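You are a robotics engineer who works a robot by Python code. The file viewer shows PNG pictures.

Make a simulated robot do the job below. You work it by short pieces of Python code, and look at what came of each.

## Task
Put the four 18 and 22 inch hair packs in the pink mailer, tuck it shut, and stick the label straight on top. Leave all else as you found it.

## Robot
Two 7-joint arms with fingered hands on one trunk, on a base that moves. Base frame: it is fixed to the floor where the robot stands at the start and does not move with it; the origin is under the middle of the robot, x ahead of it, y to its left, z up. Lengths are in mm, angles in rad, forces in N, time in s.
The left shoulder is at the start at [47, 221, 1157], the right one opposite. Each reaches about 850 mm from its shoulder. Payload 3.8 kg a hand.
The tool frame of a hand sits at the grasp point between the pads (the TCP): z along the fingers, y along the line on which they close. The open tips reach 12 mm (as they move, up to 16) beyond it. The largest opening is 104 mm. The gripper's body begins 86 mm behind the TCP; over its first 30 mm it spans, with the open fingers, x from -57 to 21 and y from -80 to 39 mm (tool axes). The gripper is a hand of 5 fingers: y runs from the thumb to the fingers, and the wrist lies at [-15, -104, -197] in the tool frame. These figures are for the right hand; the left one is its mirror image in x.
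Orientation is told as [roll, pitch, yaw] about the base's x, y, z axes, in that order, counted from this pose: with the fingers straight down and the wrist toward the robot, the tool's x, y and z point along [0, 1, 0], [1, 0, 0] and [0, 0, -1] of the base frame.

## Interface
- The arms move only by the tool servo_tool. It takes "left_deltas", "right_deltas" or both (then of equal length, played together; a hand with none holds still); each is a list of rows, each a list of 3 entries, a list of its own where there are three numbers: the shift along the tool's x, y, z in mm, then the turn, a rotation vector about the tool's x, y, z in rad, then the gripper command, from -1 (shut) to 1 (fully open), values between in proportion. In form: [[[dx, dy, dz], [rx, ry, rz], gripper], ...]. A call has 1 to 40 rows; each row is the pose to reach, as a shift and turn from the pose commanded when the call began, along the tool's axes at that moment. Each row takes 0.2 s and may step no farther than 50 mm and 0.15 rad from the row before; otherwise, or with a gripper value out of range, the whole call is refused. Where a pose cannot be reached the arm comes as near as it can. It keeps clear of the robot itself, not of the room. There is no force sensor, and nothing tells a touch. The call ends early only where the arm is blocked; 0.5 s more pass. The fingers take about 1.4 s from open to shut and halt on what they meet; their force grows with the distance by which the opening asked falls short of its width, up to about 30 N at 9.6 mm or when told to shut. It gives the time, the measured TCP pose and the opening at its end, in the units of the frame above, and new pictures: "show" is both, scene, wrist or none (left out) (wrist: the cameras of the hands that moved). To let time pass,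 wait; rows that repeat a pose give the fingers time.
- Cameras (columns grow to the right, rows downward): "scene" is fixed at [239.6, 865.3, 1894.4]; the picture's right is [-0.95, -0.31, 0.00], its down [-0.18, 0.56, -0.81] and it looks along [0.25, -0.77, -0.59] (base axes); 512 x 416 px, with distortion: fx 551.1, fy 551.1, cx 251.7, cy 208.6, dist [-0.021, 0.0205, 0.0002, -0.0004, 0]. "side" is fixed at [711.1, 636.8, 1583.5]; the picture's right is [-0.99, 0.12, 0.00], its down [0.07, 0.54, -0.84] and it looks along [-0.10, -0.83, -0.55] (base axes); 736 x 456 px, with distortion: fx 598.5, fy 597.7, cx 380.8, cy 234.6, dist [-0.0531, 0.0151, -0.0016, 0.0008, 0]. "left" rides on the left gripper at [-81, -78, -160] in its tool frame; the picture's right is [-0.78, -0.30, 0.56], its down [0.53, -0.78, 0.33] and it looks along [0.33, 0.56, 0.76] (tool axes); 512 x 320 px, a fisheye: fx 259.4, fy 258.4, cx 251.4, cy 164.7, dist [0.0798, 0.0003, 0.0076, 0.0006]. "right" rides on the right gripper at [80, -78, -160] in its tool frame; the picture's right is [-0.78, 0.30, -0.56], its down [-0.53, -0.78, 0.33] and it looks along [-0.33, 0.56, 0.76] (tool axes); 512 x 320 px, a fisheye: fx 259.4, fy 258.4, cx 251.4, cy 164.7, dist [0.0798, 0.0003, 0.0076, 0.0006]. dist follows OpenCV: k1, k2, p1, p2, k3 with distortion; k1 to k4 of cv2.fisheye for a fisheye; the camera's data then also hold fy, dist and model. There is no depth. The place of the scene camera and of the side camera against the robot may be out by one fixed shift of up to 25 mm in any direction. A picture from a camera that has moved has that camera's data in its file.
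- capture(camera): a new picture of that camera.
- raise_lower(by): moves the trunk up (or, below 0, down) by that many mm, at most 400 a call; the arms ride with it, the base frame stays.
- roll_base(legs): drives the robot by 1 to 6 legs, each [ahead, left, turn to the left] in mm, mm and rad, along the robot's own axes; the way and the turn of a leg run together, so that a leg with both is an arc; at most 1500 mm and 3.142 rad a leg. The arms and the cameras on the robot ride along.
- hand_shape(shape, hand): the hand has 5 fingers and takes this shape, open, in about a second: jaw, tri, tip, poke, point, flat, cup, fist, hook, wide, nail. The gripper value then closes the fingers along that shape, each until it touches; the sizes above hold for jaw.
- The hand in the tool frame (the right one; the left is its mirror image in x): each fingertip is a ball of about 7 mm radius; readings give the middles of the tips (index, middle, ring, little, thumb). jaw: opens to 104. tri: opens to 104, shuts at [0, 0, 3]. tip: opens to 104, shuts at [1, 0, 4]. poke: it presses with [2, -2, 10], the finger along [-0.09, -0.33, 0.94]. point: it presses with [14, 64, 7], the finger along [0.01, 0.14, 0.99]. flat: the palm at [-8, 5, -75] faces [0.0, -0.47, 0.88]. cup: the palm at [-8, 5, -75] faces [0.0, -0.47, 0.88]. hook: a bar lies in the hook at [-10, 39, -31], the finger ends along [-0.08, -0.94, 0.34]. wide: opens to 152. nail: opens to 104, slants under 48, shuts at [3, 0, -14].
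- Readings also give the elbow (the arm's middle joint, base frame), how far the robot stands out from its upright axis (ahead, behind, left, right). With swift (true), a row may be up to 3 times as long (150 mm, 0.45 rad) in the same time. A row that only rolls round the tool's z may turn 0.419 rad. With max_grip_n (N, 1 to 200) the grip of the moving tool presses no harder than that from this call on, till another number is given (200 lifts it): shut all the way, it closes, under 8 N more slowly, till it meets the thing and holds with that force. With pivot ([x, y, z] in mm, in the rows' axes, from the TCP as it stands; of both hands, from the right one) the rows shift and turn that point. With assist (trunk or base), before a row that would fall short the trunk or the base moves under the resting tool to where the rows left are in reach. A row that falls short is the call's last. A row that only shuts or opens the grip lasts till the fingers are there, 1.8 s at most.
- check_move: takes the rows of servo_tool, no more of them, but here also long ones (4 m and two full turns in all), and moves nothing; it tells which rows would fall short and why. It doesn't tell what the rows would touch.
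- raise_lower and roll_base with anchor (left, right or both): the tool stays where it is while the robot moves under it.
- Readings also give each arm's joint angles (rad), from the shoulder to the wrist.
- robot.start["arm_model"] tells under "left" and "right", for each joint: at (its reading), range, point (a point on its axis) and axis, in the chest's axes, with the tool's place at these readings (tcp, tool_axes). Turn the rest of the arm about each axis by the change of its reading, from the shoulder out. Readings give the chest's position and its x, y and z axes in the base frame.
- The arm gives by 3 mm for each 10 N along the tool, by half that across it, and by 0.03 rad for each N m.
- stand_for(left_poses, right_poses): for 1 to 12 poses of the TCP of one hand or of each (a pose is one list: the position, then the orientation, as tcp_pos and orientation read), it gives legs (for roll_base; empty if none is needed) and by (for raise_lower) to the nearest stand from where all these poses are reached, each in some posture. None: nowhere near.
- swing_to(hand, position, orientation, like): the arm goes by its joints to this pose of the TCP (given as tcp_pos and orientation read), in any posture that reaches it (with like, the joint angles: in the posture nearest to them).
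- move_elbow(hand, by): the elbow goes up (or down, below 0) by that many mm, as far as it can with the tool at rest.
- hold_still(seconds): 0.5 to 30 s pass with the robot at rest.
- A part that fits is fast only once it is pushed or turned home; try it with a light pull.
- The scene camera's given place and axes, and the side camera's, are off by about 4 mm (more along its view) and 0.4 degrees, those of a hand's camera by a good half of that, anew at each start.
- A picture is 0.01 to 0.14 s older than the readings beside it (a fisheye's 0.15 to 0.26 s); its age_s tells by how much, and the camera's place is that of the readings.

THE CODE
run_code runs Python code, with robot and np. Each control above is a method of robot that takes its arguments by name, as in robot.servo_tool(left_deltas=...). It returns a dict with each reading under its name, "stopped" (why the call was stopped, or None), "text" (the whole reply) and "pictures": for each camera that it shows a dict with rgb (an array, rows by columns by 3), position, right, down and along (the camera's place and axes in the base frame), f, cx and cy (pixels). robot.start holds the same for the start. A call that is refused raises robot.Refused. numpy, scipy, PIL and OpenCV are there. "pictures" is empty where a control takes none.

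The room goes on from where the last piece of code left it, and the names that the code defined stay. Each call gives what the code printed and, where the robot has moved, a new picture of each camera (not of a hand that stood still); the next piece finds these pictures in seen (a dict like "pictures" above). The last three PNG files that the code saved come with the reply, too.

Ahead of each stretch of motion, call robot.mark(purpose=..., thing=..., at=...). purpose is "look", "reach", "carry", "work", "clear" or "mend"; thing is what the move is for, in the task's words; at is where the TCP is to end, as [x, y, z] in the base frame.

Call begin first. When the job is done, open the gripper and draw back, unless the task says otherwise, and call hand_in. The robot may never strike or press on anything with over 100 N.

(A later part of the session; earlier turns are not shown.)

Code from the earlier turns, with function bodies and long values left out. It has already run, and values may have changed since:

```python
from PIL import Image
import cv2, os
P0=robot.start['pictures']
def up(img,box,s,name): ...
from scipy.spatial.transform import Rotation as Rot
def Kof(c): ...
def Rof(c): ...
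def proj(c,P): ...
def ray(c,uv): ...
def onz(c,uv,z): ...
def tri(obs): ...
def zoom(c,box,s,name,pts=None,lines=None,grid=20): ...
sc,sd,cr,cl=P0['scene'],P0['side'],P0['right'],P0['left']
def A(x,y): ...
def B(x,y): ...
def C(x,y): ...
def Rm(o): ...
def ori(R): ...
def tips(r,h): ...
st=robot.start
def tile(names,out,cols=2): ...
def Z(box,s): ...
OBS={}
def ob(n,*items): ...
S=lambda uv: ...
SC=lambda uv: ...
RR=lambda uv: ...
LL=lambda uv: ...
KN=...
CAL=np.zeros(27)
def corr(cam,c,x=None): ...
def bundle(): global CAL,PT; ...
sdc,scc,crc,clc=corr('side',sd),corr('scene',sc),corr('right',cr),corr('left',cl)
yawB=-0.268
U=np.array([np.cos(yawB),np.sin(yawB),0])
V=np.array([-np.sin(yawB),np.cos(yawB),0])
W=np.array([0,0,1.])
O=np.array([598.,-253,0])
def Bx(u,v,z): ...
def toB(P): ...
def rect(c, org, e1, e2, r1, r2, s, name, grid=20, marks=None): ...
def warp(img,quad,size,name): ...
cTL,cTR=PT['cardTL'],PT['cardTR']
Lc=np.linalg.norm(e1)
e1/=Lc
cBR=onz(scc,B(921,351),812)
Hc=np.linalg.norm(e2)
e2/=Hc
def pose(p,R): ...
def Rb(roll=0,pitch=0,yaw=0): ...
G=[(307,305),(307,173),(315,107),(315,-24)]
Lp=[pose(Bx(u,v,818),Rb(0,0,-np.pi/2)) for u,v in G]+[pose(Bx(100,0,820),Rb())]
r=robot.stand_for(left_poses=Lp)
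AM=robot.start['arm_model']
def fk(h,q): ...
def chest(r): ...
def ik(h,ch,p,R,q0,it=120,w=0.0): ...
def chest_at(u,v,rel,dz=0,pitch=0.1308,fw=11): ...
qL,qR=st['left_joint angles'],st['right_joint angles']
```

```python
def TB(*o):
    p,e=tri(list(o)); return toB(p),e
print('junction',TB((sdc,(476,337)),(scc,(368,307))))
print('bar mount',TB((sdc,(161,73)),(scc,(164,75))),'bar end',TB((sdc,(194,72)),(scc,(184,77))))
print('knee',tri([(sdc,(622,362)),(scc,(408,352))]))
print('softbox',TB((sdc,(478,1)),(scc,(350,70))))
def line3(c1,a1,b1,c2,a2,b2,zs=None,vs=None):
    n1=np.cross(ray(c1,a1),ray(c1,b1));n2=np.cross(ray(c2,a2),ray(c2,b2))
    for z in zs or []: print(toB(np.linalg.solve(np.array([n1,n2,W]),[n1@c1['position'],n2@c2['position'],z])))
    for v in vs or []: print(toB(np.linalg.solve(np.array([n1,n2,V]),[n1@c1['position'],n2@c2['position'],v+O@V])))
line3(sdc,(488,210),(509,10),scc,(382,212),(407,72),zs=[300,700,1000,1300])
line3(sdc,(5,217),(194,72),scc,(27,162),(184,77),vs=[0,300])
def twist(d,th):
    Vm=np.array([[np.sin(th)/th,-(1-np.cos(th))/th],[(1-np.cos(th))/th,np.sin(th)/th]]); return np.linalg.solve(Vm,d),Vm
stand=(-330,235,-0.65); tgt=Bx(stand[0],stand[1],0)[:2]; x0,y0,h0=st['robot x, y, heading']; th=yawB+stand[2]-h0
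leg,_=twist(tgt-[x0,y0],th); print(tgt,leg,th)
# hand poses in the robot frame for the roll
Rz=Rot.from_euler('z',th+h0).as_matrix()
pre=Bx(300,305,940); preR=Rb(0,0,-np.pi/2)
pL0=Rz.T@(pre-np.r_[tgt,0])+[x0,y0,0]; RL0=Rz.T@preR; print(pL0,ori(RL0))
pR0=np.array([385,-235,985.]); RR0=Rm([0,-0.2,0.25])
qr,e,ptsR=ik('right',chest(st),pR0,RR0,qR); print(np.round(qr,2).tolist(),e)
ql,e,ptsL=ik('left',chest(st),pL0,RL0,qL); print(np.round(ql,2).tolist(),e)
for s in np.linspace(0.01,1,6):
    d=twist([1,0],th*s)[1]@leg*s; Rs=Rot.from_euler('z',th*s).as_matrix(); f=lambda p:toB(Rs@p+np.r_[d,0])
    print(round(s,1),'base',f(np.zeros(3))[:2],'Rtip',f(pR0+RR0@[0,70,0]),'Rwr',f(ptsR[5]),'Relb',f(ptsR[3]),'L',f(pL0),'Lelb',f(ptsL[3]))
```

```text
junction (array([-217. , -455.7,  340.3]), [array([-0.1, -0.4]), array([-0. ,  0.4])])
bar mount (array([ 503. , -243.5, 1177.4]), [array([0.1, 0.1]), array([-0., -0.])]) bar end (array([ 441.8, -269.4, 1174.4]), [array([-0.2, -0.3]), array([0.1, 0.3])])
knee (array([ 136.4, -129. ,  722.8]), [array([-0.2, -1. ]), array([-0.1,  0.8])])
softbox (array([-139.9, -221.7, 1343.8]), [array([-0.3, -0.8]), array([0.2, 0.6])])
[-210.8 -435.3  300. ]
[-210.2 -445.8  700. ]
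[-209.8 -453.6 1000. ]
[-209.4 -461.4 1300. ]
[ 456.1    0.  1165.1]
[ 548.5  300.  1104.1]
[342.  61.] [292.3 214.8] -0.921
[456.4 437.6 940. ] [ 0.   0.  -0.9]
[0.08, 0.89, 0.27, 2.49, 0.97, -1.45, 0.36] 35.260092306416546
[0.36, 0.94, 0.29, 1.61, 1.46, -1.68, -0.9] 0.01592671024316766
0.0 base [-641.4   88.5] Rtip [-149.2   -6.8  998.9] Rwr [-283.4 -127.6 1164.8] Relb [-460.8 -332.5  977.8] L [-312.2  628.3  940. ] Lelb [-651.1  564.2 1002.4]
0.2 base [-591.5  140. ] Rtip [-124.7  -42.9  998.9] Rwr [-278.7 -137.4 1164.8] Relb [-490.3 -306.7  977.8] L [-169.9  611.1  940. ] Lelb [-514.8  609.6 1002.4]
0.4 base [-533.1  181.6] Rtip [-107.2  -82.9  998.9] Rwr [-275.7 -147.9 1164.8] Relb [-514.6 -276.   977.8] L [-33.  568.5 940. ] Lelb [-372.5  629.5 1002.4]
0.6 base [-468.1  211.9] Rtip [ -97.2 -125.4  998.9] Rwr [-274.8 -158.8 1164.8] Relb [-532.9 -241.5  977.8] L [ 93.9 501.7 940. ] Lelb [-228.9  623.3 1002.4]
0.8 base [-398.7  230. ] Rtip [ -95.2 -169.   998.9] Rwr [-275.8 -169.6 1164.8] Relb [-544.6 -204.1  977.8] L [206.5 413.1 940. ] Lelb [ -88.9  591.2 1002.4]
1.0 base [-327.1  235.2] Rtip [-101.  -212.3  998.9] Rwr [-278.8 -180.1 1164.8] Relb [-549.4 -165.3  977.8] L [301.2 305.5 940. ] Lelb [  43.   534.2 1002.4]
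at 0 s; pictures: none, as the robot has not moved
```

```python
from scipy.spatial.transform import RotationSpline, Slerp
from scipy.interpolate import CubicSpline, PchipInterpolator
CMD={h:[np.array(st[h+'_tcp_pos']),Rm(st[h+'_orientation']),1.0] for h in ('left','right')}
last=st
def g_of(w): return float(np.clip(w/52-1,-1,1))
def sync(r,hs=('left','right')):
    for h in hs: CMD[h][0]=np.array(r[h+'_tcp_pos']);CMD[h][1]=Rm(r[h+'_orientation'])
def path(h,wps,step=40,rstep=0.13,n=None,start=None,ease=True):
    """wps: (pos,R,grip); smooth curve through them, sampled into rows"""
    s0=start or CMD[h]
    P=[s0[0]]+[np.array(w[0],float) for w in wps];R=[s0[1]]+[w[1] for w in wps];Gp=[s0[2]]+[w[2] for w in wps]
    d=[max(np.linalg.norm(P[i+1]-P[i])/step,Rot.from_matrix(R[i].T@R[i+1]).magnitude()/rstep,0.3) for i in range(len(wps))]
    t=np.r_[0,np.cumsum(d)]
    fp=PchipInterpolator(t,np.array([toB(p) for p in P])); fg=PchipInterpolator(t,Gp)
    rv=np.array([Rot.from_matrix(x@R[0].T).as_rotvec() for x in R]); fr=PchipInterpolator(t,rv)
    tt=np.linspace(0,t[-1],400); pp=fp(tt); rr=fr(tt)
    ds=np.maximum(np.maximum(np.linalg.norm(np.diff(pp,axis=0),axis=1)/step,np.linalg.norm(np.diff(rr,axis=0),axis=1)/rstep),1e-4); s=np.r_[0,np.cumsum(ds)]
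    if n is None: n=int(np.ceil(s[-1]+(1.0 if ease and s[-1]>2 else 0)-1e-6))
    n=max(n,1); w=np.ones(n)
    if ease and n>2: w[0]=.55;w[-1]=.45
    ts=np.interp(np.cumsum(w)/w.sum()*s[-1],s,tt)
    return [(Bx(*fp(x)),Rot.from_rotvec(fr(x)).as_matrix()@R[0],float(np.clip(fg(x),-1,1))) for x in ts]
def rows(h,pl):
    p0,R_,_=CMD[h]
    return [[(R_.T@(p-p0)).tolist(),Rot.from_matrix(R_.T@R).as_rotvec().tolist(),float(g)] for p,R,g in pl]
def pad(L,R):
    if L and R:
        n=max(len(L),len(R)); L=L+[L[-1]]*(n-len(L)); R=R+[R[-1]]*(n-len(R))
    return L,R
def kw(L,R):
    L,R=pad(L,R); k={}
    if L: k['left_deltas']=rows('left',L)
    if R: k['right_deltas']=rows('right',R)
    return k
def chk(L=None,R=None): print(robot.check_move(**kw(L,R))['text'])
def rep(r,hs=('left','right')):
    print('t',r['time'],'stopped',r['stopped'])
    for h in hs:
        Rr=Rm(r[h+'_orientation']); e=np.array(r[h+'_tcp_pos'])-CMD[h][0]
        print(h,'B',toB(r[h+'_tcp_pos']),'rpy',np.round(ori(Rot.from_euler('z',-yawB).as_matrix()@Rr),3).tolist(),'err',np.array([e@U,e@V,e[2]]),'open',r[h+'_opening'],'q',np.round(r[h+'_joint angles'],2).tolist(),'elb',toB(r[h+'_elbow']))
def go(L=None,R=None,**k):
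    global last
    r=robot.servo_tool(**kw(L,R),**k); last=r
    if L: CMD['left']=list(L[-1])
    if R: CMD['right']=list(R[-1])
    rep(r,[h for h,x in (('left',L),('right',R)) if x])
    if r['stopped']: print(r['text'])
    return r
def mark(p,t,at): robot.mark(purpose=p,thing=t,at=[float(x) for x in at])
def camat(h,p,R):
    c=dict(P0[h]); R_=Rm(st[h+'_orientation']); p_=np.array(st[h+'_tcp_pos'])
    c['position']=p+R@R_.T@(c['position']-p_)
    for k in ('right','down','along'): c[k]=R@R_.T@c[k]
    return c
pRf=Bx(-105,-185,975); RRf=Rb(0,-0.35,0.1)
pR0=Rz.T@(pRf-np.r_[tgt,0])+[x0,y0,0]; RR0=Rz.T@RRf; print(pR0,ori(RR0))
qr,e,ptsR=ik('right',chest(st),pR0,RR0,qR); print(np.round(qr,2).tolist(),e)
print(proj(camat('right',pRf,RRf),[Bx(0,122,878),Bx(0,-122,878),Bx(156,122,878),Bx(156,-122,878),Bx(156,0,1033),Bx(156,175,1000),Bx(70,-250,877)]))
Lw=path('left',[(pL0,RL0,g_of(53))],step=44); Rw=path('right',[(pR0,RR0,1.0)],n=len(Lw)); print(len(Lw))
chk(Lw,Rw)
```

```text
[ 430.5 -197.6  975. ] [ 0.  -0.3  0.8]
[0.02, 0.87, 0.22, 2.36, 1.28, -1.12, -0.2] 0.014603759213791086
[[ 30.   47.3]
 [174.6 160.8]
 [103.2  27.7]
 [211.4 111.4]
 [206.  -11. ]
 [110.  -52.6]
 [260.5 185.5]]
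11
every row is in reach
left fingertips at the last pose, as now bent (base frame): [[487.0, 388.0, 937.0], [501.0, 397.0, 936.0], [515.0, 407.0, 940.0], [525.0, 418.0, 959.0], [421.0, 485.0, 938.0]]
right fingertips at the last pose, as now bent (base frame): [[466.0, -155.0, 992.0], [479.0, -167.0, 992.0], [489.0, -180.0, 995.0], [493.0, -197.0, 1012.0], [390.0, -235.0, 953.0]]
at 0 s; pictures: scene, side
```

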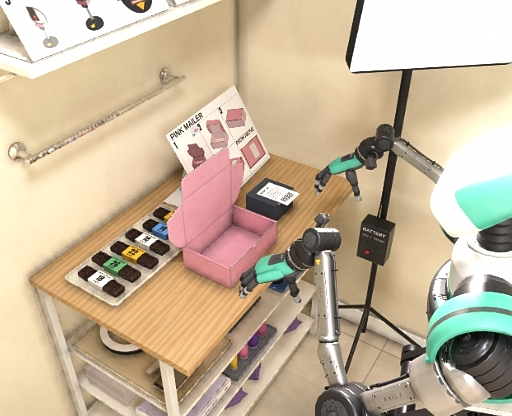

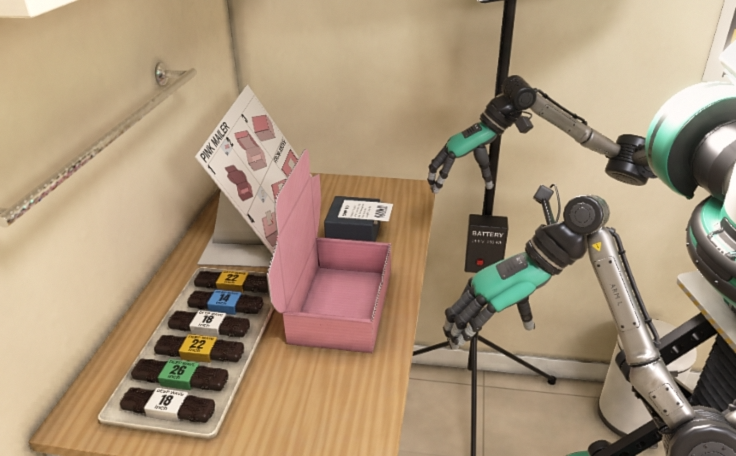

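```python
mark('reach','first 18 inch hair pack',pre)
r=go(Lw,Rw)
if not r['stopped']:
    r=robot.roll_base(legs=[[float(leg[0]),float(leg[1]),float(th)]]); last=r
    print(r['text']); sync(r); rep(r)
    print(toB(np.r_[r['robot x, y, heading'][:2],0]),r['robot x, y, heading'][2]-yawB)
```

```text
t 2.7 stopped None
left B [-317.7  629.2  939.6] rpy [-0.001, 0.0, -0.66] err [ 1.8  0.8 -0.4] open 50.7 q [0.39, 0.91, 0.29, 1.6, 1.43, -1.71, -0.92] elb [-653.5  557.3  998. ]
right B [-176.5    8.9  974.7] rpy [0.002, -0.351, 1.017] err [-0.3 -0.2 -0.3] open 103.7 q [0.03, 0.85, 0.23, 2.36, 1.28, -1.14, -0.21] elb [-470.4 -328.3  964.9]
time: 5.9
left_tcp_pos: [970.7, -39.0, 940.1]
left_orientation: [-0.001, -0.001, -1.846]
left_opening: 52.5
left_shape: jaw
left_fingertips: [[-5.3, 32.7, 4.3], [11.4, 32.7, 3.6], [26.8, 35.0, 0.6], [42.1, 36.4, -13.5], [-0.2, -33.9, 3.2]]
left_joint angles: [0.384, 0.915, 0.291, 1.602, 1.426, -1.714, -0.911]
left_elbow: [782.3, 243.0, 997.4]
right_tcp_pos: [448.6, -402.3, 974.6]
right_orientation: [0.005, -0.35, -0.173]
right_opening: 103.7
right_shape: jaw
right_fingertips: [[6.0, 58.0, 2.1], [-10.9, 58.4, 4.1], [-27.8, 59.1, 0.1], [-42.8, 56.8, -19.4], [-0.7, -58.7, 1.7]]
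right_joint angles: [0.028, 0.848, 0.229, 2.365, 1.278, -1.138, -0.208]
right_elbow: [22.1, -253.0, 968.3]
trunk travel left (down, up): [-234.0, 222.0]
robot x, y, heading: [344.1, 61.4, -0.925]
stands out: [529.0, 381.0, 584.0, 523.0]
chest position: [350.1, 53.0, 1161.9]
chest axes: [[0.5995, -0.7896, -0.1311], [0.7964, 0.6047, -0.0004], [0.0796, -0.1041, 0.9914]]
t 5.9 stopped None
left B [302.7 305.1 940.1] rpy [-0.001, -0.001, -1.578] err [0. 0. 0.] open 52.5 q [0.38, 0.92, 0.29, 1.6, 1.43, -1.71, -0.91] elb [ 46.4 527.1 997.4]
right B [-104.5 -183.5  974.6] rpy [0.005, -0.35, 0.095] err [0. 0. 0.] open 103.7 q [0.03, 0.85, 0.23, 2.37, 1.28, -1.14, -0.21] elb [-555.3 -152.5  968.3]
[-328.1  235.9    0. ] -0.657
at 6 s; pictures: scene, right, left, side
```

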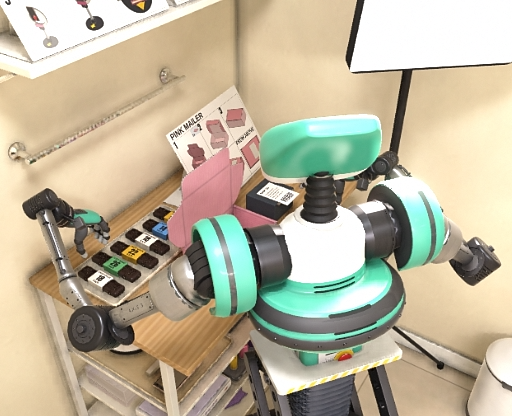

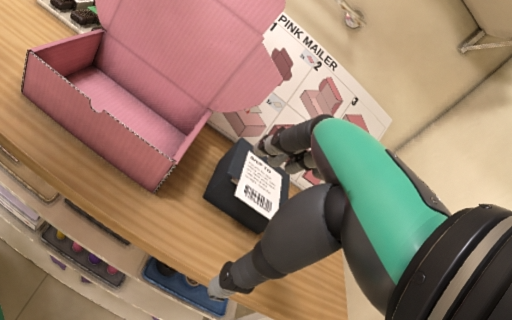

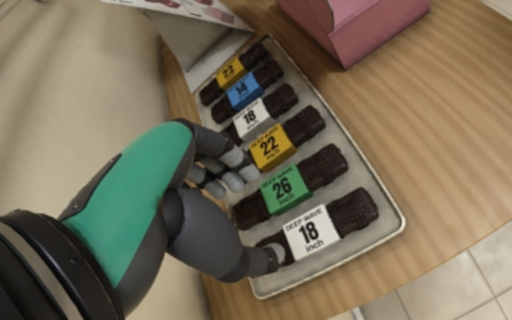

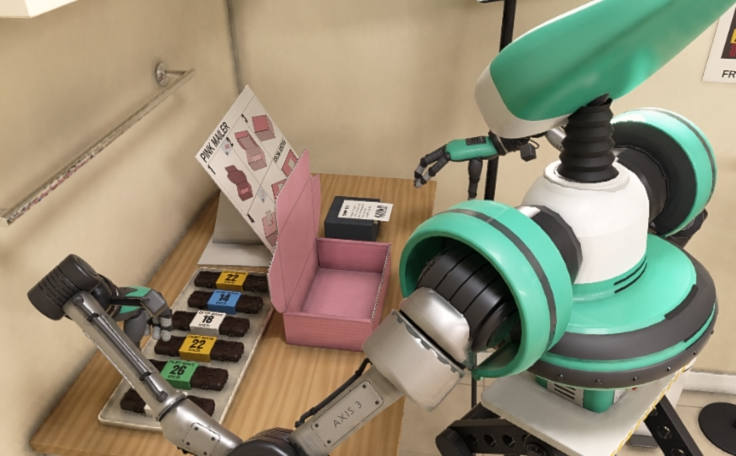

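```python
S1=dict(seen)
zoom(S1['left'],(190,0,440,310),4,'a.png',pts=[PT[k] for k in ('p18','p26','p22','p18b','p14','BLb','FLb','BLt')])
zoom(S1['right'],(0,0,320,240),4.2,'b.png',pts=[PT[k] for k in ('FLt','FLb','FRt','FRb','notch','BRt','BLt','lab1','lab2','lab3','lab4','blkBL')])
zoom(S1['side'],(90,250,290,440),5.5,'c.png',pts=tips(last,'left'))
```

```text
at 6 s; pictures: a.png, b.png, c.png
```

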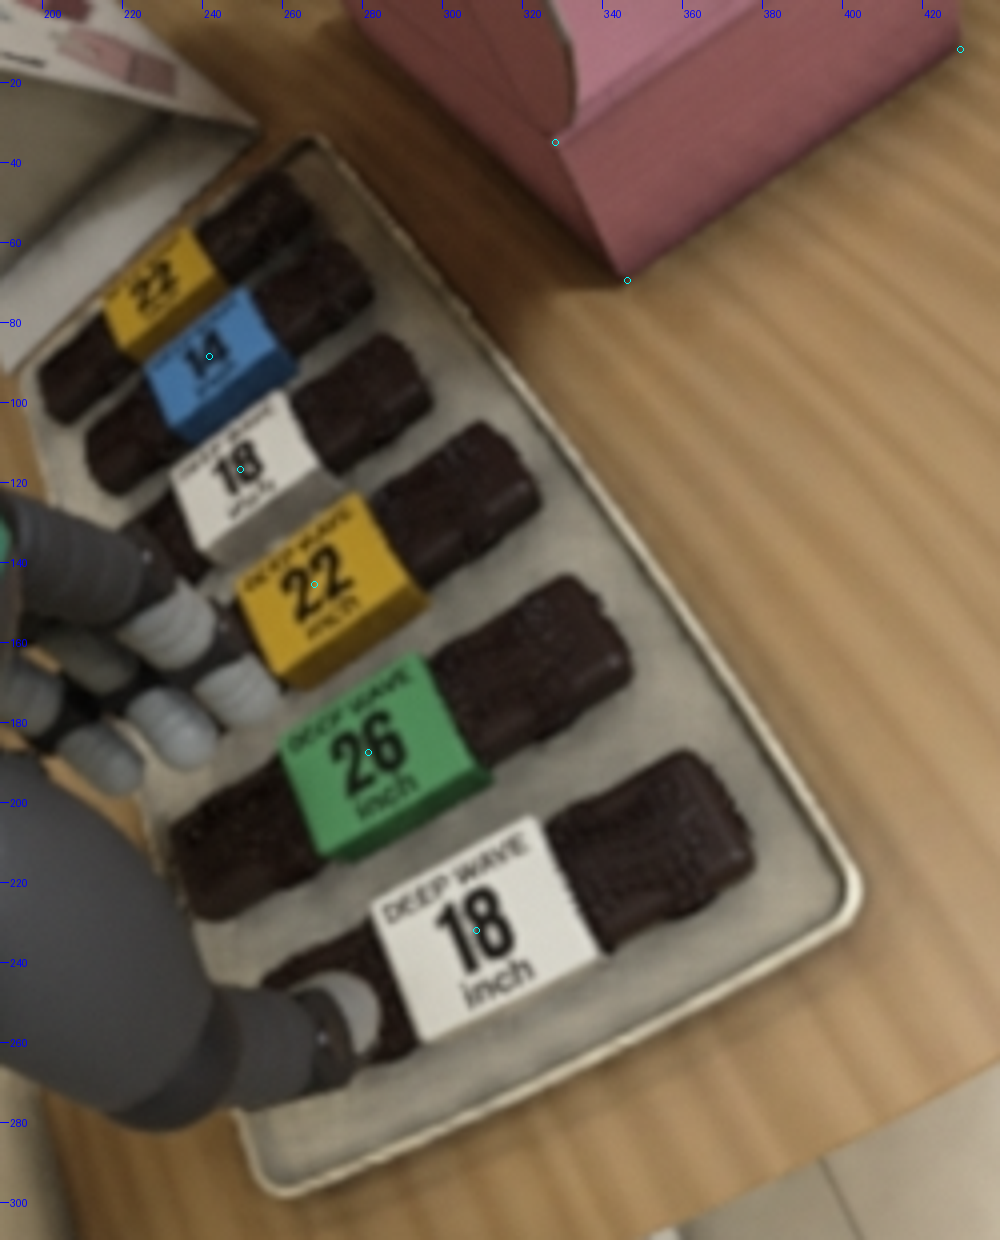

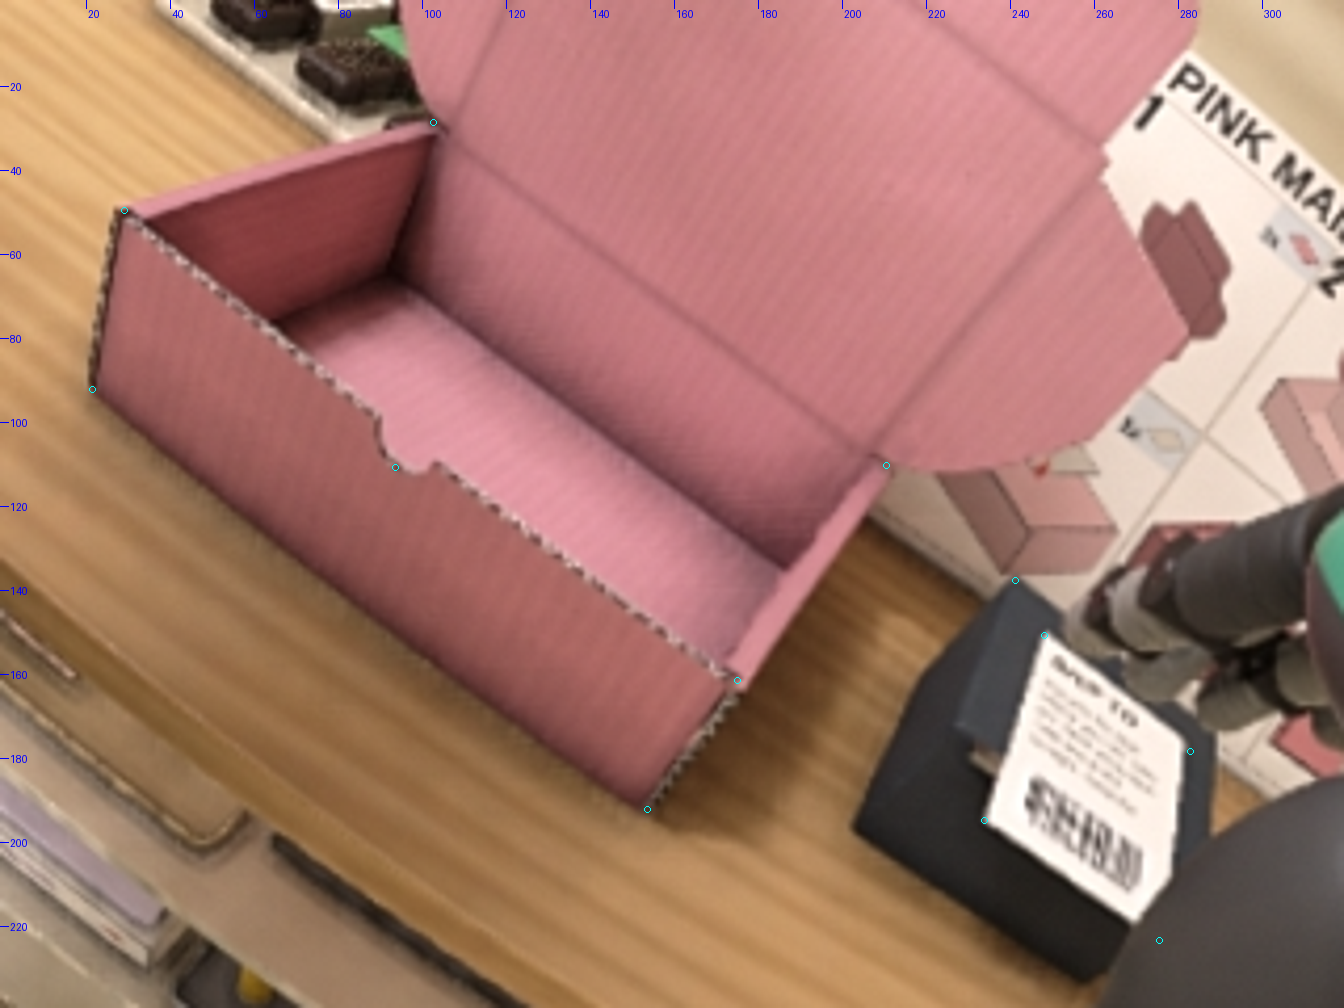

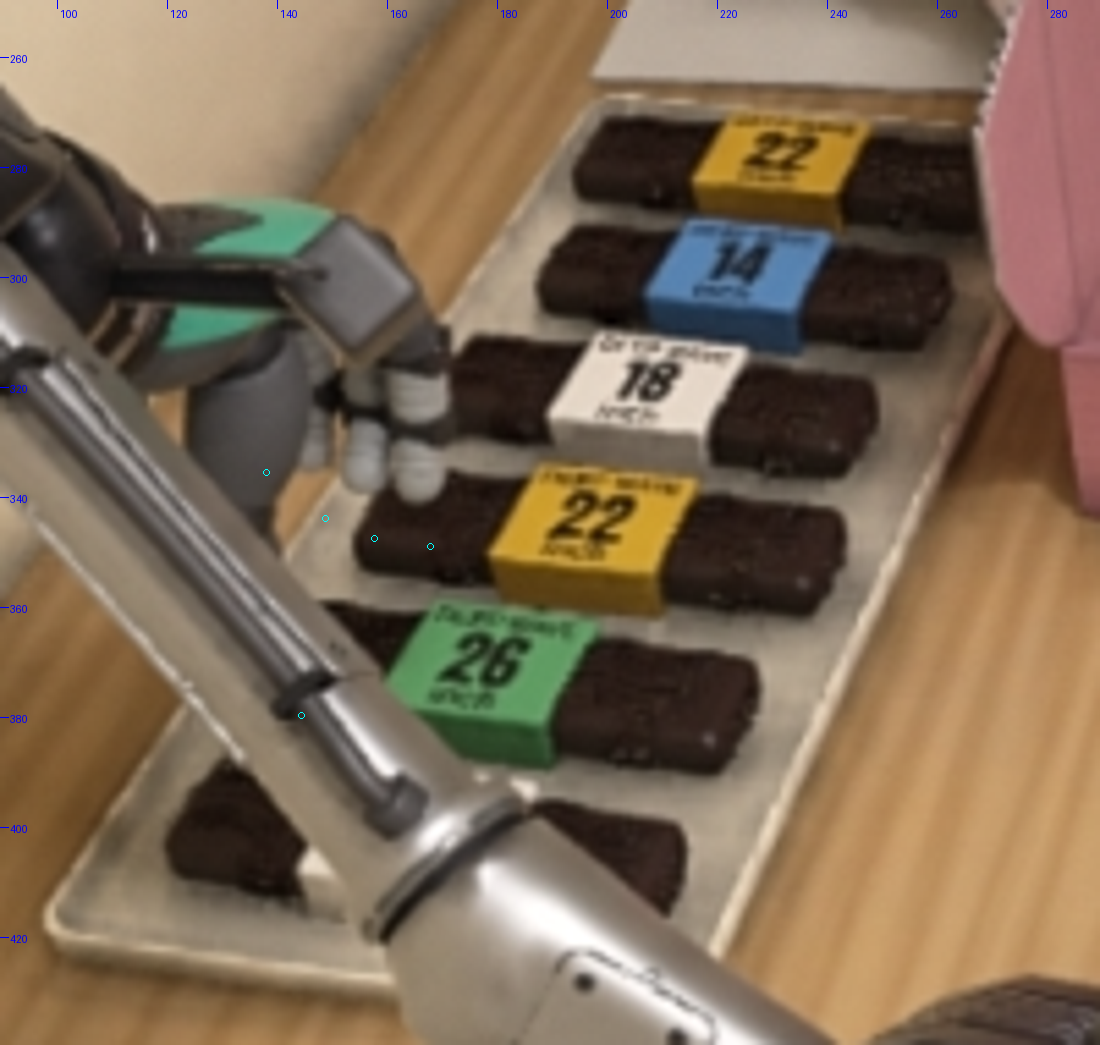

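```python
l1=Z((190,0),4); r1=Z((0,0),4.2); s1=Z((90,250),5.5)
L1=lambda x,y:('left',S1['left'],l1(x,y)); R1=lambda x,y:('right',S1['right'],r1(x,y)); SS=lambda x,y:('side',sd,s1(x,y))
ob('BLb',L1(622,281)); ob('BLt',L1(556,144),R1(436,120)); ob('FLt',R1(119,207)); ob('FLb',R1(90,389)); ob('FRt',R1(741,686)); ob('FRb',R1(650,808)); ob('BRt',R1(889,470))
ob('lab4',R1(1045,632)); ob('lab3',R1(986,821)); ob('lab1',R1(1189,740)); ob('blkBL',R1(1016,579))
ob('p18',L1(475,927)); ob('p26',L1(367,750)); ob('p22',L1(316,583)); ob('p18b',L1(238,466)); ob('p14',L1(207,353))
ob('p22b',L1(155,288),SS(781,153))
# band top corners: NR near-right, FR far-right, FL far-left, NL near-left
ob('a_NR',L1(532,813),S(A(325,963)));ob('a_FR',L1(369,902),S(A(229,953)));ob('a_FL',L1(421,1043),S(A(193,1016)));ob('a_NL',L1(606,948),S(A(293,1028)))
ob('b_NR',L1(357,493),SS(700,477));ob('b_FR',L1(235,571),SS(538,463));ob('b_FL',L1(281,675),SS(489,558));ob('b_NL',L1(413,595),SS(663,573));ob('b_NLb',L1(431,604),SS(664,615))
ob('c_NR',L1(281,391),SS(750,346));ob('c_FR',L1(172,472),SS(592,331));ob('c_FL',L1(204,552),SS(548,417));ob('c_NL',L1(320,466),SS(710,433))
ob('d_NR',L1(190,228),SS(872,122));ob('d_FR',L1(102,305),SS(727,113));ob('d_FL',L1(123,352),SS(692,183));ob('d_NL',L1(217,273),SS(842,194))
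ob('g_NLb',L1(493,778),SS(553,767));ob('g_NL',L1(478,773),SS(552,724))
T1=tips(last,'left'); KN+=[('side',sd,s1(422,478),T1[0]),('side',sd,s1(367,472),T1[1])]
import io,contextlib
with contextlib.redirect_stdout(io.StringIO()): bundle()
print(CAL[:3],CAL[3:].reshape(4,6))
for n in PT: print(n,toB(PT[n]),max(np.abs(proj(corr(cam,c),PT[n])[0]-uv).max() for cam,c,uv in OBS[n]).round(1))
sdc,scc=corr('side',sd),corr('scene',sc)
rect(corr('left',S1['left']),Bx(0,0,825),U,V,(180,440),(-100,380),2.5,'a.png')
```

```text
[ -3.8  13.8 -13.6] [[-0.8 -0.3 -0.3  0.4  1.2 -0.5]
 [ 0.8  1.1 -0.7  4.   1.  -3.3]
 [-0.2 -0.1 -0.7  0.1 -1.1  0.1]
 [ 0.8 -0.1  0.9  2.1  1.8 -1.5]]
FLt [ -0.3 122.6 877.9] 0.9
FLb [ -0.1 123.3 803.4] 0.3
BLb [159.1 123.7 804.5] 0.6
BLt [159.3 123.7 876.9] 1.2
FRt [  -0.4 -123.1  878.2] 1.1
FRb [  -0.4 -123.8  807.8] 0.9
notch [  1.2   0.2 863.7] 1.1
BRt [ 156.2 -121.   878.8] 0.9
lab1 [ 131.5 -289.   878.3] 0.4
lab2 [  16.4 -287.4  877.3] 0.3
lab3 [  16.1 -212.1  876.4] 0.5
lab4 [ 130.4 -211.3  877.2] 0.4
cardTL [ 383.2  -93.9 1063.5] 0.0
cardTR [ 417.9 -506.  1066.2] 0.3
blkBL [ 156.9 -192.1  873.9] 0.5
p18 [307.  305.1 827.2] 0.5
p26 [314.7 239.8 828.3] 0.3
p22 [307.3 174.1 827.7] 0.5
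p18b [315.1 107.5 828.4] 0.6
p14 [306.   44.1 830.1] 0.6
trayFL [209.9 348.9 814. ] 1.3
hingeTL [ 154.4  112.8 1037.2] 1.0
hingeTR [ 157.7 -110.8 1029.2] 0.5
p22b [316.5 -25.4 826.1] 0.0
a_NR [276.9 285.4 831.9] 0.3
a_FR [334.  282.5 827. ] 0.5
a_FL [335.1 326.9 826.1] 0.4
a_NL [276.3 327.7 828.7] 0.2
b_NR [279.6 151.6 827.9] 0.4
b_FR [330.3 157.9 836.4] 1.5
b_FL [330.8 199.8 830.9] 0.2
b_NL [278.8 192.4 821.3] 3.0
b_NLb [279.6 192.6 805.7] 0.2
c_NR [286.8  85.7 827.3] 0.6
c_FR [336.1 100.3 841.4] 0.0
c_FL [341.2 131.7 828.6] 0.3
c_NL [288.8 122.5 819.2] 0.8
d_NR [288.7 -48.9 825.1] 0.5
d_FR [346.1 -47.3 824.6] 0.3
d_FL [345.2  -7.2 822.5] 0.0
d_NL [288.5 -11.7 820.1] 0.1
g_NLb [288.1 259.8 806.4] 0.2
g_NL [285.3 266.1 831.5] 2.3
at 6 s; pictures: a.png
```

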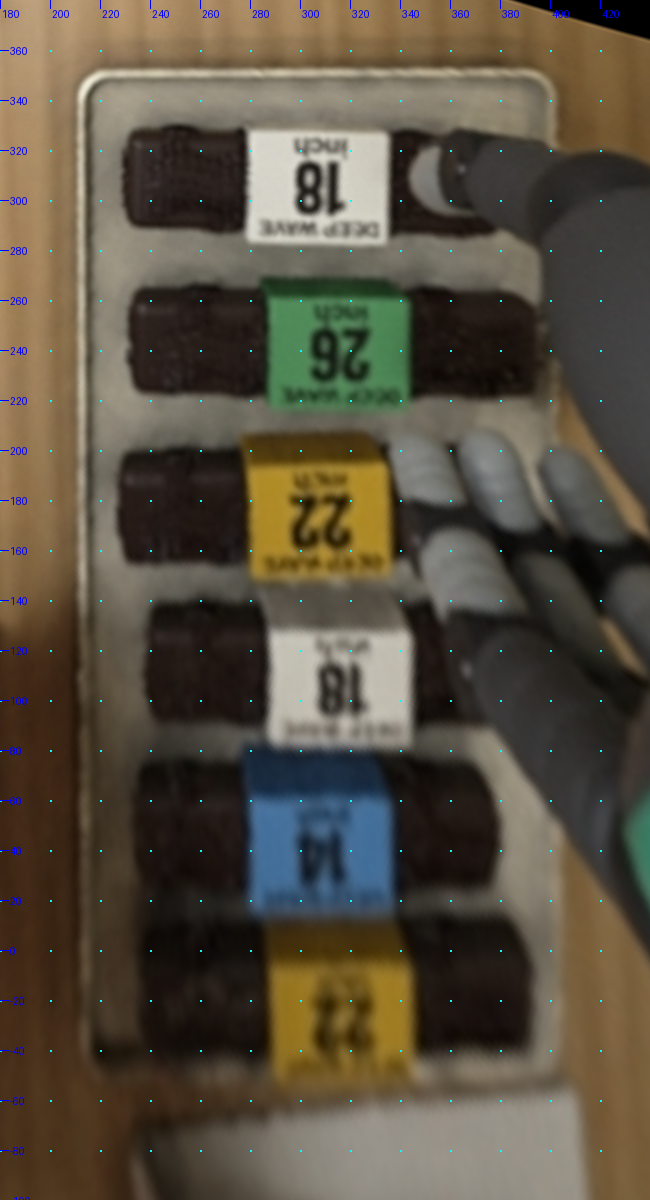

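```python
for k in list(OBS):
    if k[1]=='_' : OBS.pop(k)
with contextlib.redirect_stdout(io.StringIO()): bundle()
sdc,scc=corr('side',sd),corr('scene',sc); print(CAL[:3])
def prof(c,r,h,x,name):
    R=Rm(r[h+'_orientation']); p=np.array(r[h+'_tcp_pos'])
    return rect(c,p+R[:,0]*x,R[:,1],-R[:,2],(-200,110),(-30,290),2.2,name)
prof(sdc,st,'right',0,'/tmp/t1.png');prof(sdc,st,'left',11,'/tmp/t2.png')
prof(corr('scene',S1['scene']),last,'left',-5,'/tmp/t3.png');prof(corr('left',S1['left']),last,'left',-5,'/tmp/t4.png')
tile(['/tmp/t1.png','/tmp/t2.png','/tmp/t3.png','/tmp/t4.png'],'/tmp/x.png'); os.system('rm /tmp/t?.png; mv /tmp/x.png a.png')
```

```text
[ -4.2  14.1 -14.8]
at 6 s; pictures: a.png
```

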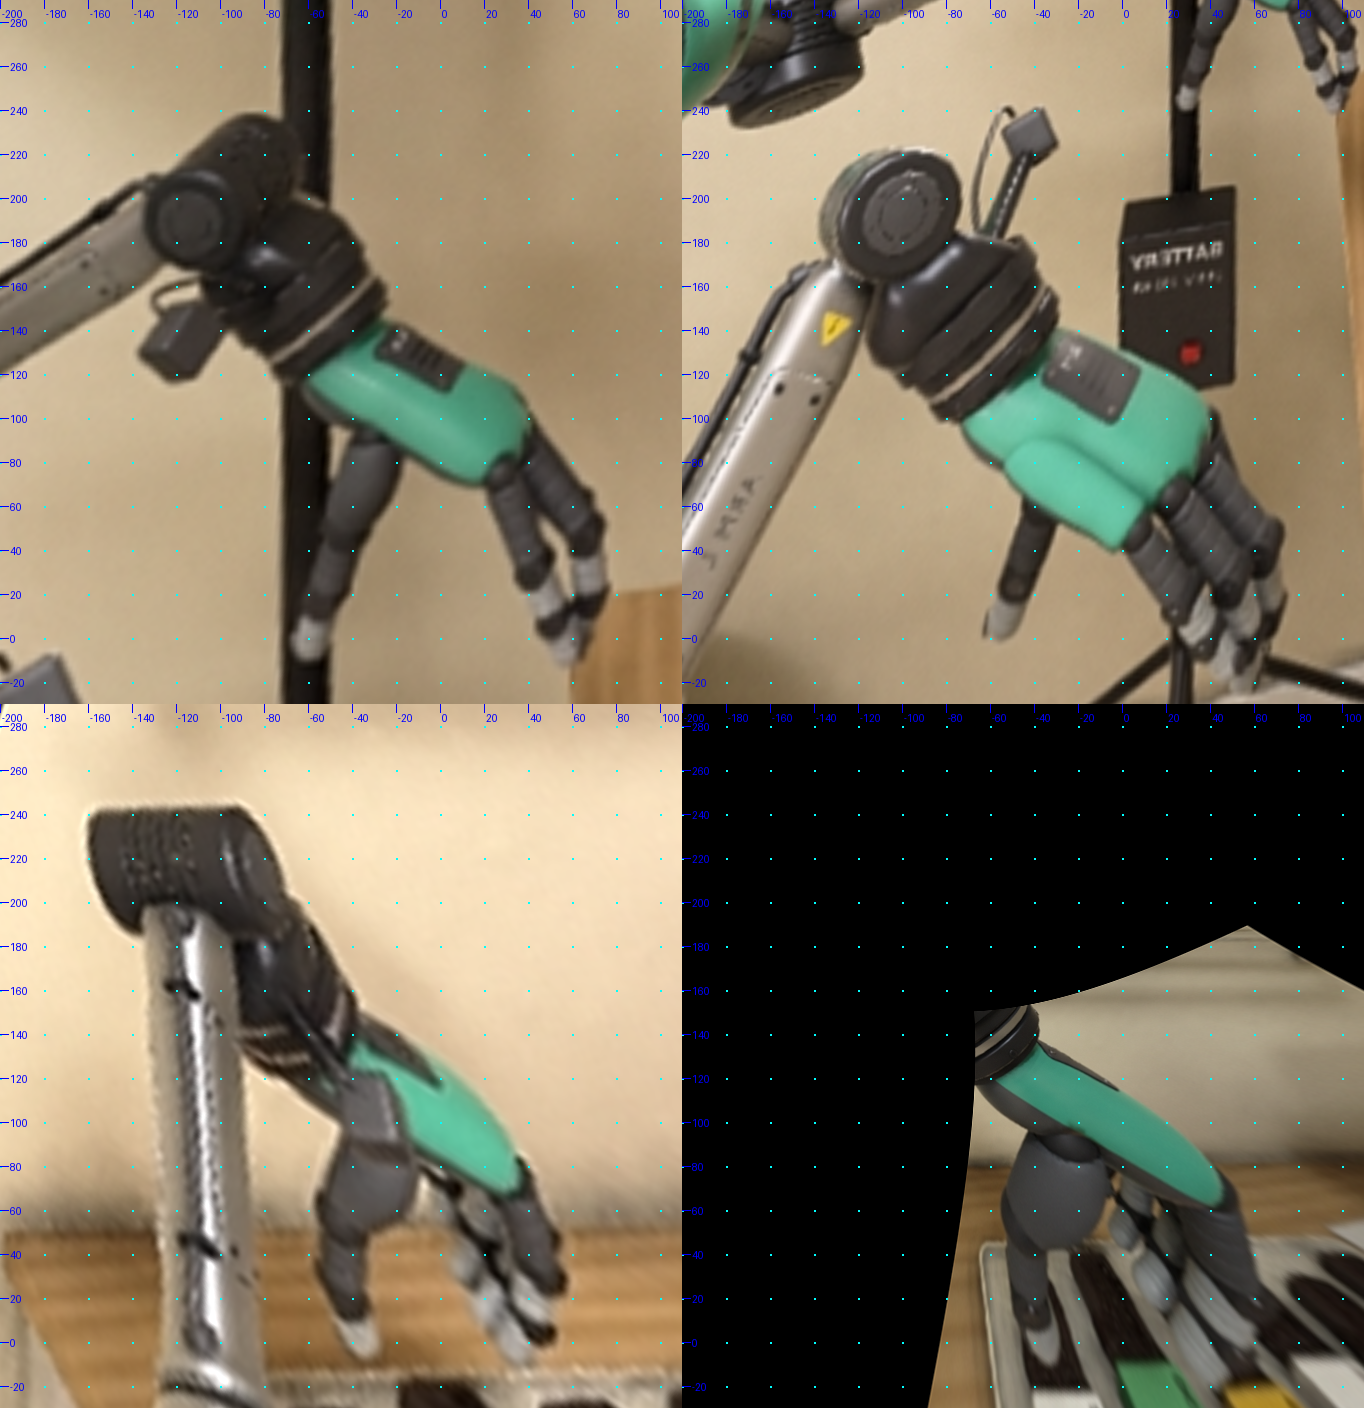

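```python
RG=Rb(0,0,-np.pi/2); GO=g_of(53); GC=g_of(37)
def close(h,g,**k): return go(**{('L' if h=='left' else 'R'):[(CMD[h][0],CMD[h][1],g)]},**k)
pg=Bx(301.5,306.3,824)
mark('reach','first 18 inch hair pack',pg)
Lw=[(Bx(302,306,915),RG,GO),(Bx(301.5,306.3,878),RG,GO),(Bx(301.5,306.3,848),RG,GO),(Bx(301.5,306.3,831),RG,GO),(pg,RG,GO)]
r=go(Lw,show='wrist'); S2=r['pictures']['left']
r=close('left',GC,max_grip_n=12); print(r['left_fingertips'])
wp=[(Bx(298,306,862),RG,GC),(Bx(205,290,920),Rb(0,-0.05,-1.15),GC),(Bx(100,170,930),Rb(0,-0.15,-0.35),GC),(Bx(88,6,915),Rb(0,-0.2,0),GC)]
Lc=path('left',wp); print(len(Lc)); chk(Lc)
zoom(S2,(170,100,430,310),4,'a.png')
```

```text
t 7.4 stopped None
left B [302.  307.1 825.8] rpy [0.003, -0.006, -1.567] err [0.5 0.8 1.8] open 51.8 q [0.23, 0.8, 0.28, 1.52, 1.34, -1.53, -1.09] elb [ 11.  524.  959.4]
t 8.5 stopped None
left B [301.2 306.2 826.3] rpy [0.005, -0.009, -1.57] err [-0.3 -0.1  2.3] open 41.2 q [0.22, 0.8, 0.28, 1.52, 1.34, -1.53, -1.09] elb [ 11.  524.  959.4]
[[-6.1, 27.2, 4.3], [10.9, 28.8, 2.4], [28.0, 27.1, 0.3], [43.0, 26.3, -12.9], [-1.7, -28.7, 3.0]]
16
left hand would fall short: row 8, 9, 10, 11, 12, 13, 14, 15, 16 (row 8: joint 4 at its end (1 is at the shoulder); short by 18.0 mm and 0.087 rad; another posture of the arm reaches the last pose; with assist the robot looks for a place from which the rows are in reach)
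left fingertips at the last pose, as now bent (base frame): [[709.0, -284.0, 916.0], [714.0, -267.0, 917.0], [717.0, -251.0, 920.0], [718.0, -235.0, 933.0], [658.0, -264.0, 906.0]]
at 9 s; pictures: scene, left, side, a.png
```

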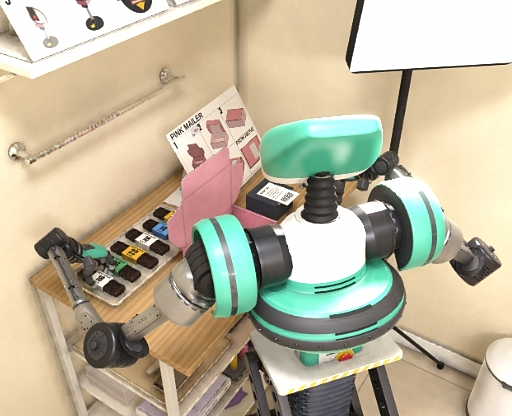

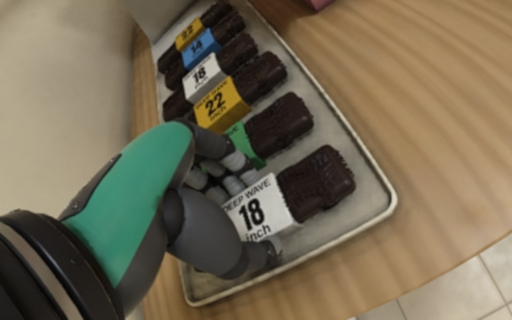

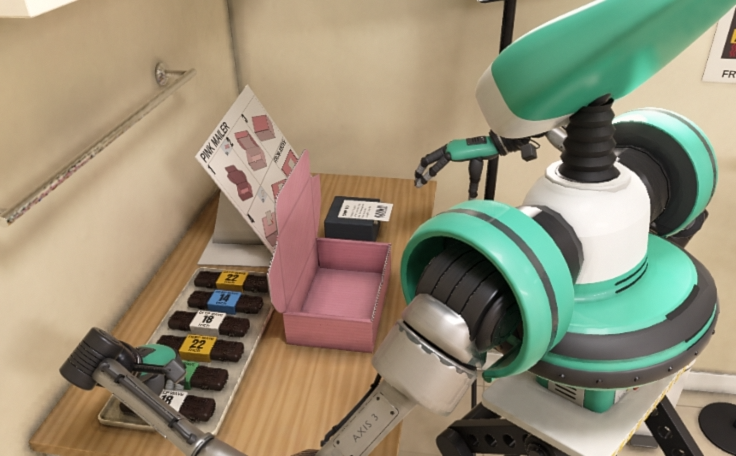

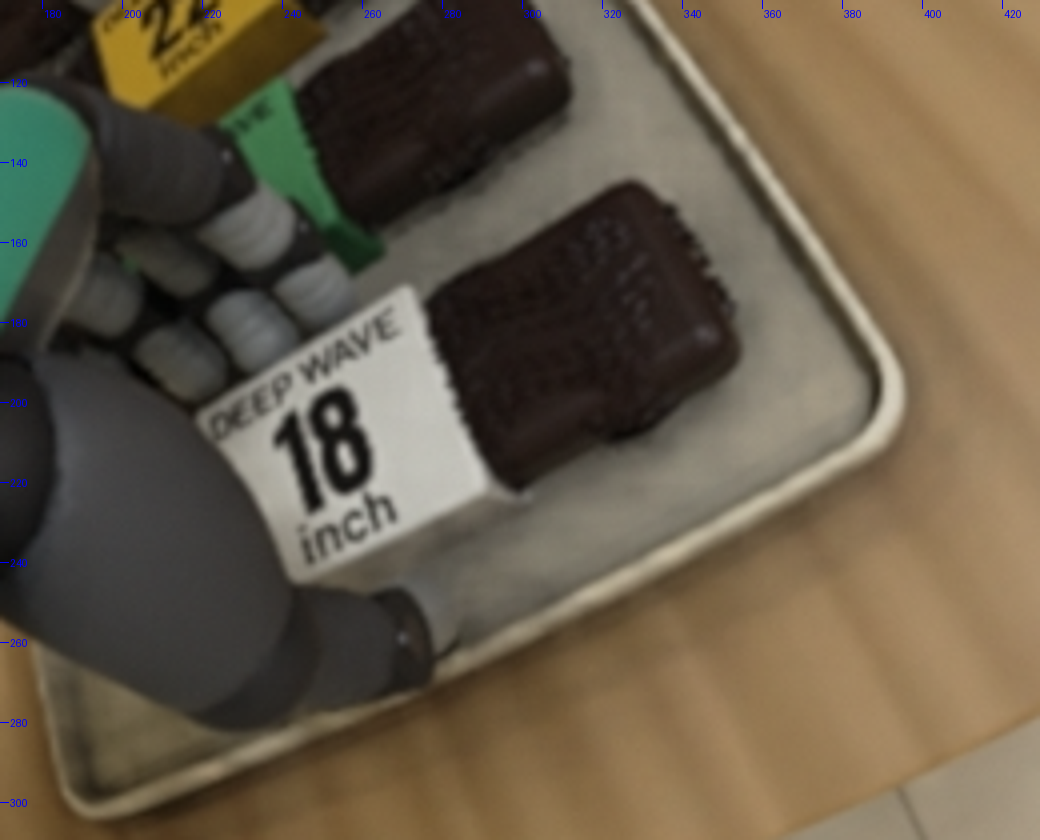

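```python
from scipy.spatial import cKDTree
from scipy.optimize import minimize
from matplotlib.path import Path as MPath
```

```text
Traceback (most recent call last):
  File "code16", line 4, in <module>
    from matplotlib.path import Path as MPath
ModuleNotFoundError: No module named 'matplotlib'
at 9 s; pictures: none, as the robot has not moved
```

```python
from scipy.spatial import cKDTree
from scipy.optimize import minimize
q=list(qL);q[3]=2.513; x,R,pts,axs=fk('left',q); print('min sh-wrist',np.linalg.norm(pts[5]-pts[1]))
cp,cR=chest(last); SH={h:toB(cR@np.array(AM[h]['point'][1])+cp) for h in ('left','right')}; print(SH)
def seg(a,b,ra,rb,n): return [list(np.array(a)*(1-t)+np.array(b)*t)+[ra*(1-t)+rb*t] for t in np.linspace(0,1,n)]
def hand(h,w):
    k=(w-45)/59; y=w/2+7; S=[]
    for x,tz,mcp,dy in ((6,4,(26,-78),0),(-11,4,(28,-88),5),(-28,0,(26,-84),4),(-43,-15,(22,-76),0)):
        dip=(x,y+9-12*k+dy*k*2,tz-17); pip=(x,40+5*k+dy*(1+3*k),tz-40-dy)
        S+=seg((x,y,tz),dip,7,8,3)+seg(dip,pip,8,9.5,3)[1:]+seg(pip,(x,)+mcp,9.5,11,4)[1:]
    S+=seg((0,-y,3),(2,-y-10+13*k,-22),7,9,3)+seg((2,-y-10+13*k,-22),(6,-38-8*k,-55),9,14,4)[1:]+seg((6,-38-8*k,-55),(8,-28,-85),15,17,3)[1:]
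    for x in (6,-17,-41): S+=seg((x,20,-88),(x*0.6-6,-45,-122),17,22,5)
    S+=seg((-15,-55,-140),(-15,-80,-170),38,38,3)+[[-15,-104,-197,48],[84,-84,-170,24],[50,-78,-165,10]]
    S=np.array(S,float)
    if h=='left': S[:,0]*=-1
    return S
def packS(L=154,x0=5):
    return np.array([[x+x0,y,7,11] for x in np.linspace(-L/2+10,L/2-10,9) for y in (-12,12)])
WING=np.array([(0,2),(12,4),(30,16),(48,35),(59,55),(65,76),(65,124),(0,147)],float)  # (out, along lid)
def inpoly(P,poly): return np.array([cv2.pointPolygonTest(poly.astype(np.float32),(float(a),float(b)),True)>=-0.1 for a,b in P])
def grid2(a0,a1,b0,b1,s=5):
    A_,B_=np.meshgrid(np.linspace(a0,a1,int((a1-a0)/s)+1),np.linspace(b0,b1,int((b1-b0)/s)+1)); return np.c_[A_.ravel(),B_.ravel()]
gw=grid2(0,65,0,150); gw=np.vstack([gw[inpoly(gw,WING)],WING]); gl=grid2(-110.5,110.5,0,155); gt=grid2(-108,108,0,65)
HU,HZ,HV=157.,878.,0.5
def lidaxes(a):  # a: lid tilt forward from upright; returns along-lid and inner normal (B coords)
    return np.array([-np.sin(a),0,np.cos(a)]),np.array([-np.cos(a),0,-np.sin(a)])
eV=np.array([0,1.,0])
def wingpt(side,a,f,o,s,t=0):
    e,n=lidaxes(a); d=side*eV*np.cos(f)+n*np.sin(f); b=side*eV*np.sin(f)-n*np.cos(f)   # b: outer normal
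    return np.array([HU,HV+side*110.5,HZ])+np.multiply.outer(s,e)+np.multiply.outer(o,d)+t*b
def tuckpt(a,f,v,o,t=0):
    e,n=lidaxes(a); d=e*np.cos(f)+n*np.sin(f); b=e*np.sin(f)-n*np.cos(f)
    return np.array([HU,HV,HZ])+155*e+np.multiply.outer(v,eV)+np.multiply.outer(o,d)+t*b
def lidpt(a,v,s,t=0):
    e,n=lidaxes(a); return np.array([HU,HV,HZ])+np.multiply.outer(s,e)+np.multiply.outer(v,eV)-t*n
def parts(a=0,fl=0,fr=0,ft=0):
    D={'lid':lidpt(a,gl[:,0],gl[:,1]),'wl':wingpt(1,a,fl,gw[:,0],gw[:,1]),'wr':wingpt(-1,a,fr,gw[:,0],gw[:,1]),'tuck':tuckpt(a,ft,gt[:,0],gt[:,1])}
    g=grid2(-122,122,805,877); g2=grid2(0,158,805,877)
    D['front']=np.c_[np.full(len(g),1.5),g]; D['back']=np.c_[np.full(len(g),157.),g]
    D['sides']=np.vstack([np.c_[g2[:,0],np.full(len(g2),v),g2[:,1]] for v in (122,115.5,-122,-115.5)])
    return D
OBST=cKDTree(np.vstack(list(parts().values())))
def world(S,p,R):
    RB=np.array([U,V,W])@R; return toB(p)+S[:,:3]@RB.T
def clear(S,p,R,T=None):
    d=(T or OBST).query(world(S,p,R))[0]-S[:,3]-1.5; return d
HP=np.vstack([hand('left',45),packS()])
def wdist(h,p,R): return np.linalg.norm(toB(p+R@[15 if h=='left' else -15,-104,-197])-SH[h])
def show(h,pl,S,T=None):
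    for p,R,g in pl:
        d=clear(S,p,R,T); i=d.argmin(); print(toB(p),np.round(ori(Rot.from_euler('z',-yawB).as_matrix()@R),2).tolist(),'clr %.0f'%d[i],S[i,:3],'wd %.0f'%wdist(h,p,R))
wp=[(Bx(298,306,855),RG,GC),(Bx(190,268,895),Rb(0,0.05,-1.55),GC),(Bx(85,215,912),Rb(0,0.2,-1.5),GC),(Bx(55,110,918),Rb(0,0.15,-1.05),GC),(Bx(88,-4,912),Rb(0,-0.2,0),GC)]
Lc=path('left',wp); show('left',Lc,HP); chk(Lc)
```

```text
min sh-wrist 250.20775536217272
{'left': array([-154.8,  382.5, 1155.9]), 'right': array([-423.6,   31.4, 1155.9])}
[300.  306.2 845. ] [0.0, 0.0, -1.57] clr 159 [ -6.  20. -88.] wd 484
[277.7 300.1 872.2] [-0.0, 0.01, -1.57] clr 136 [-62.  12.   7.] wd 456
[243.2 288.2 883.4] [-0.0, 0.02, -1.56] clr 101 [ -6.   35.3 -50. ] wd 419
[208.1 275.2 891.2] [-0.0, 0.04, -1.55] clr 67 [ -6.   35.3 -50. ] wd 382
[173.1 261.4 898.4] [-0.0, 0.07, -1.55] clr 37 [ -6.   35.3 -50. ] wd 346
[137.8 247.8 904.2] [-0.0, 0.12, -1.54] clr 16 [ 11.   39.3 -56.7] wd 313
[103.7 231.4 909.1] [-0.0, 0.18, -1.52] clr 1 [ 43.  40. -55.] wd 285
[ 78.8 203.6 913.2] [0.0, 0.2, -1.48] clr 16 [ 41.  20. -88.] wd 270
[ 66.5 170.6 915.6] [-0.0, 0.19, -1.36] clr 13 [72. 12.  7.] wd 267
[ 59.6 143.6 917.1] [-0.0, 0.17, -1.23] clr 14 [72. 12.  7.] wd 268
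[ 55.6 120.1 917.9] [-0.0, 0.16, -1.11] clr 20 [21.8 12.   7. ] wd 273
[ 55.  100.4 918. ] [0.0, 0.14, -0.99] clr 20 [55.2 12.   7. ] wd 279
[ 55.2  81.7 918. ] [0.01, 0.12, -0.87] clr 21 [72. 12.  7.] wd 287
[ 55.8  63.8 917.9] [0.02, 0.09, -0.74] clr 21 [-62. -12.   7.] wd 297
[ 57.1  47.2 917.6] [0.02, 0.05, -0.62] clr 22 [-62. -12.   7.] wd 309
[ 59.4  32.4 917.2] [0.03, 0.01, -0.51] clr 24 [-62. -12.   7.] wd 323
[ 63.   19.6 916.5] [0.03, -0.03, -0.39] clr 28 [-62. -12.   7.] wd 337
[ 68.1   9.2 915.6] [0.02, -0.08, -0.28] clr 32 [ 28.  44. -44.] wd 353
[ 74.8   1.6 914.4] [0.02, -0.13, -0.16] clr 29 [ 28.  44. -44.] wd 369
[ 83.5  -3.  912.8] [0.01, -0.18, -0.05] clr 25 [ 11.  45. -41.] wd 385
[ 88.  -4. 912.] [-0.0, -0.2, 0.0] clr 22 [ 11.  45. -41.] wd 392
every row is in reach
left fingertips at the last pose, as now bent (base frame): [[706.0, -293.0, 913.0], [712.0, -277.0, 914.0], [715.0, -260.0, 917.0], [715.0, -245.0, 929.0], [656.0, -274.0, 903.0]]
at 9 s; pictures: scene, side
```

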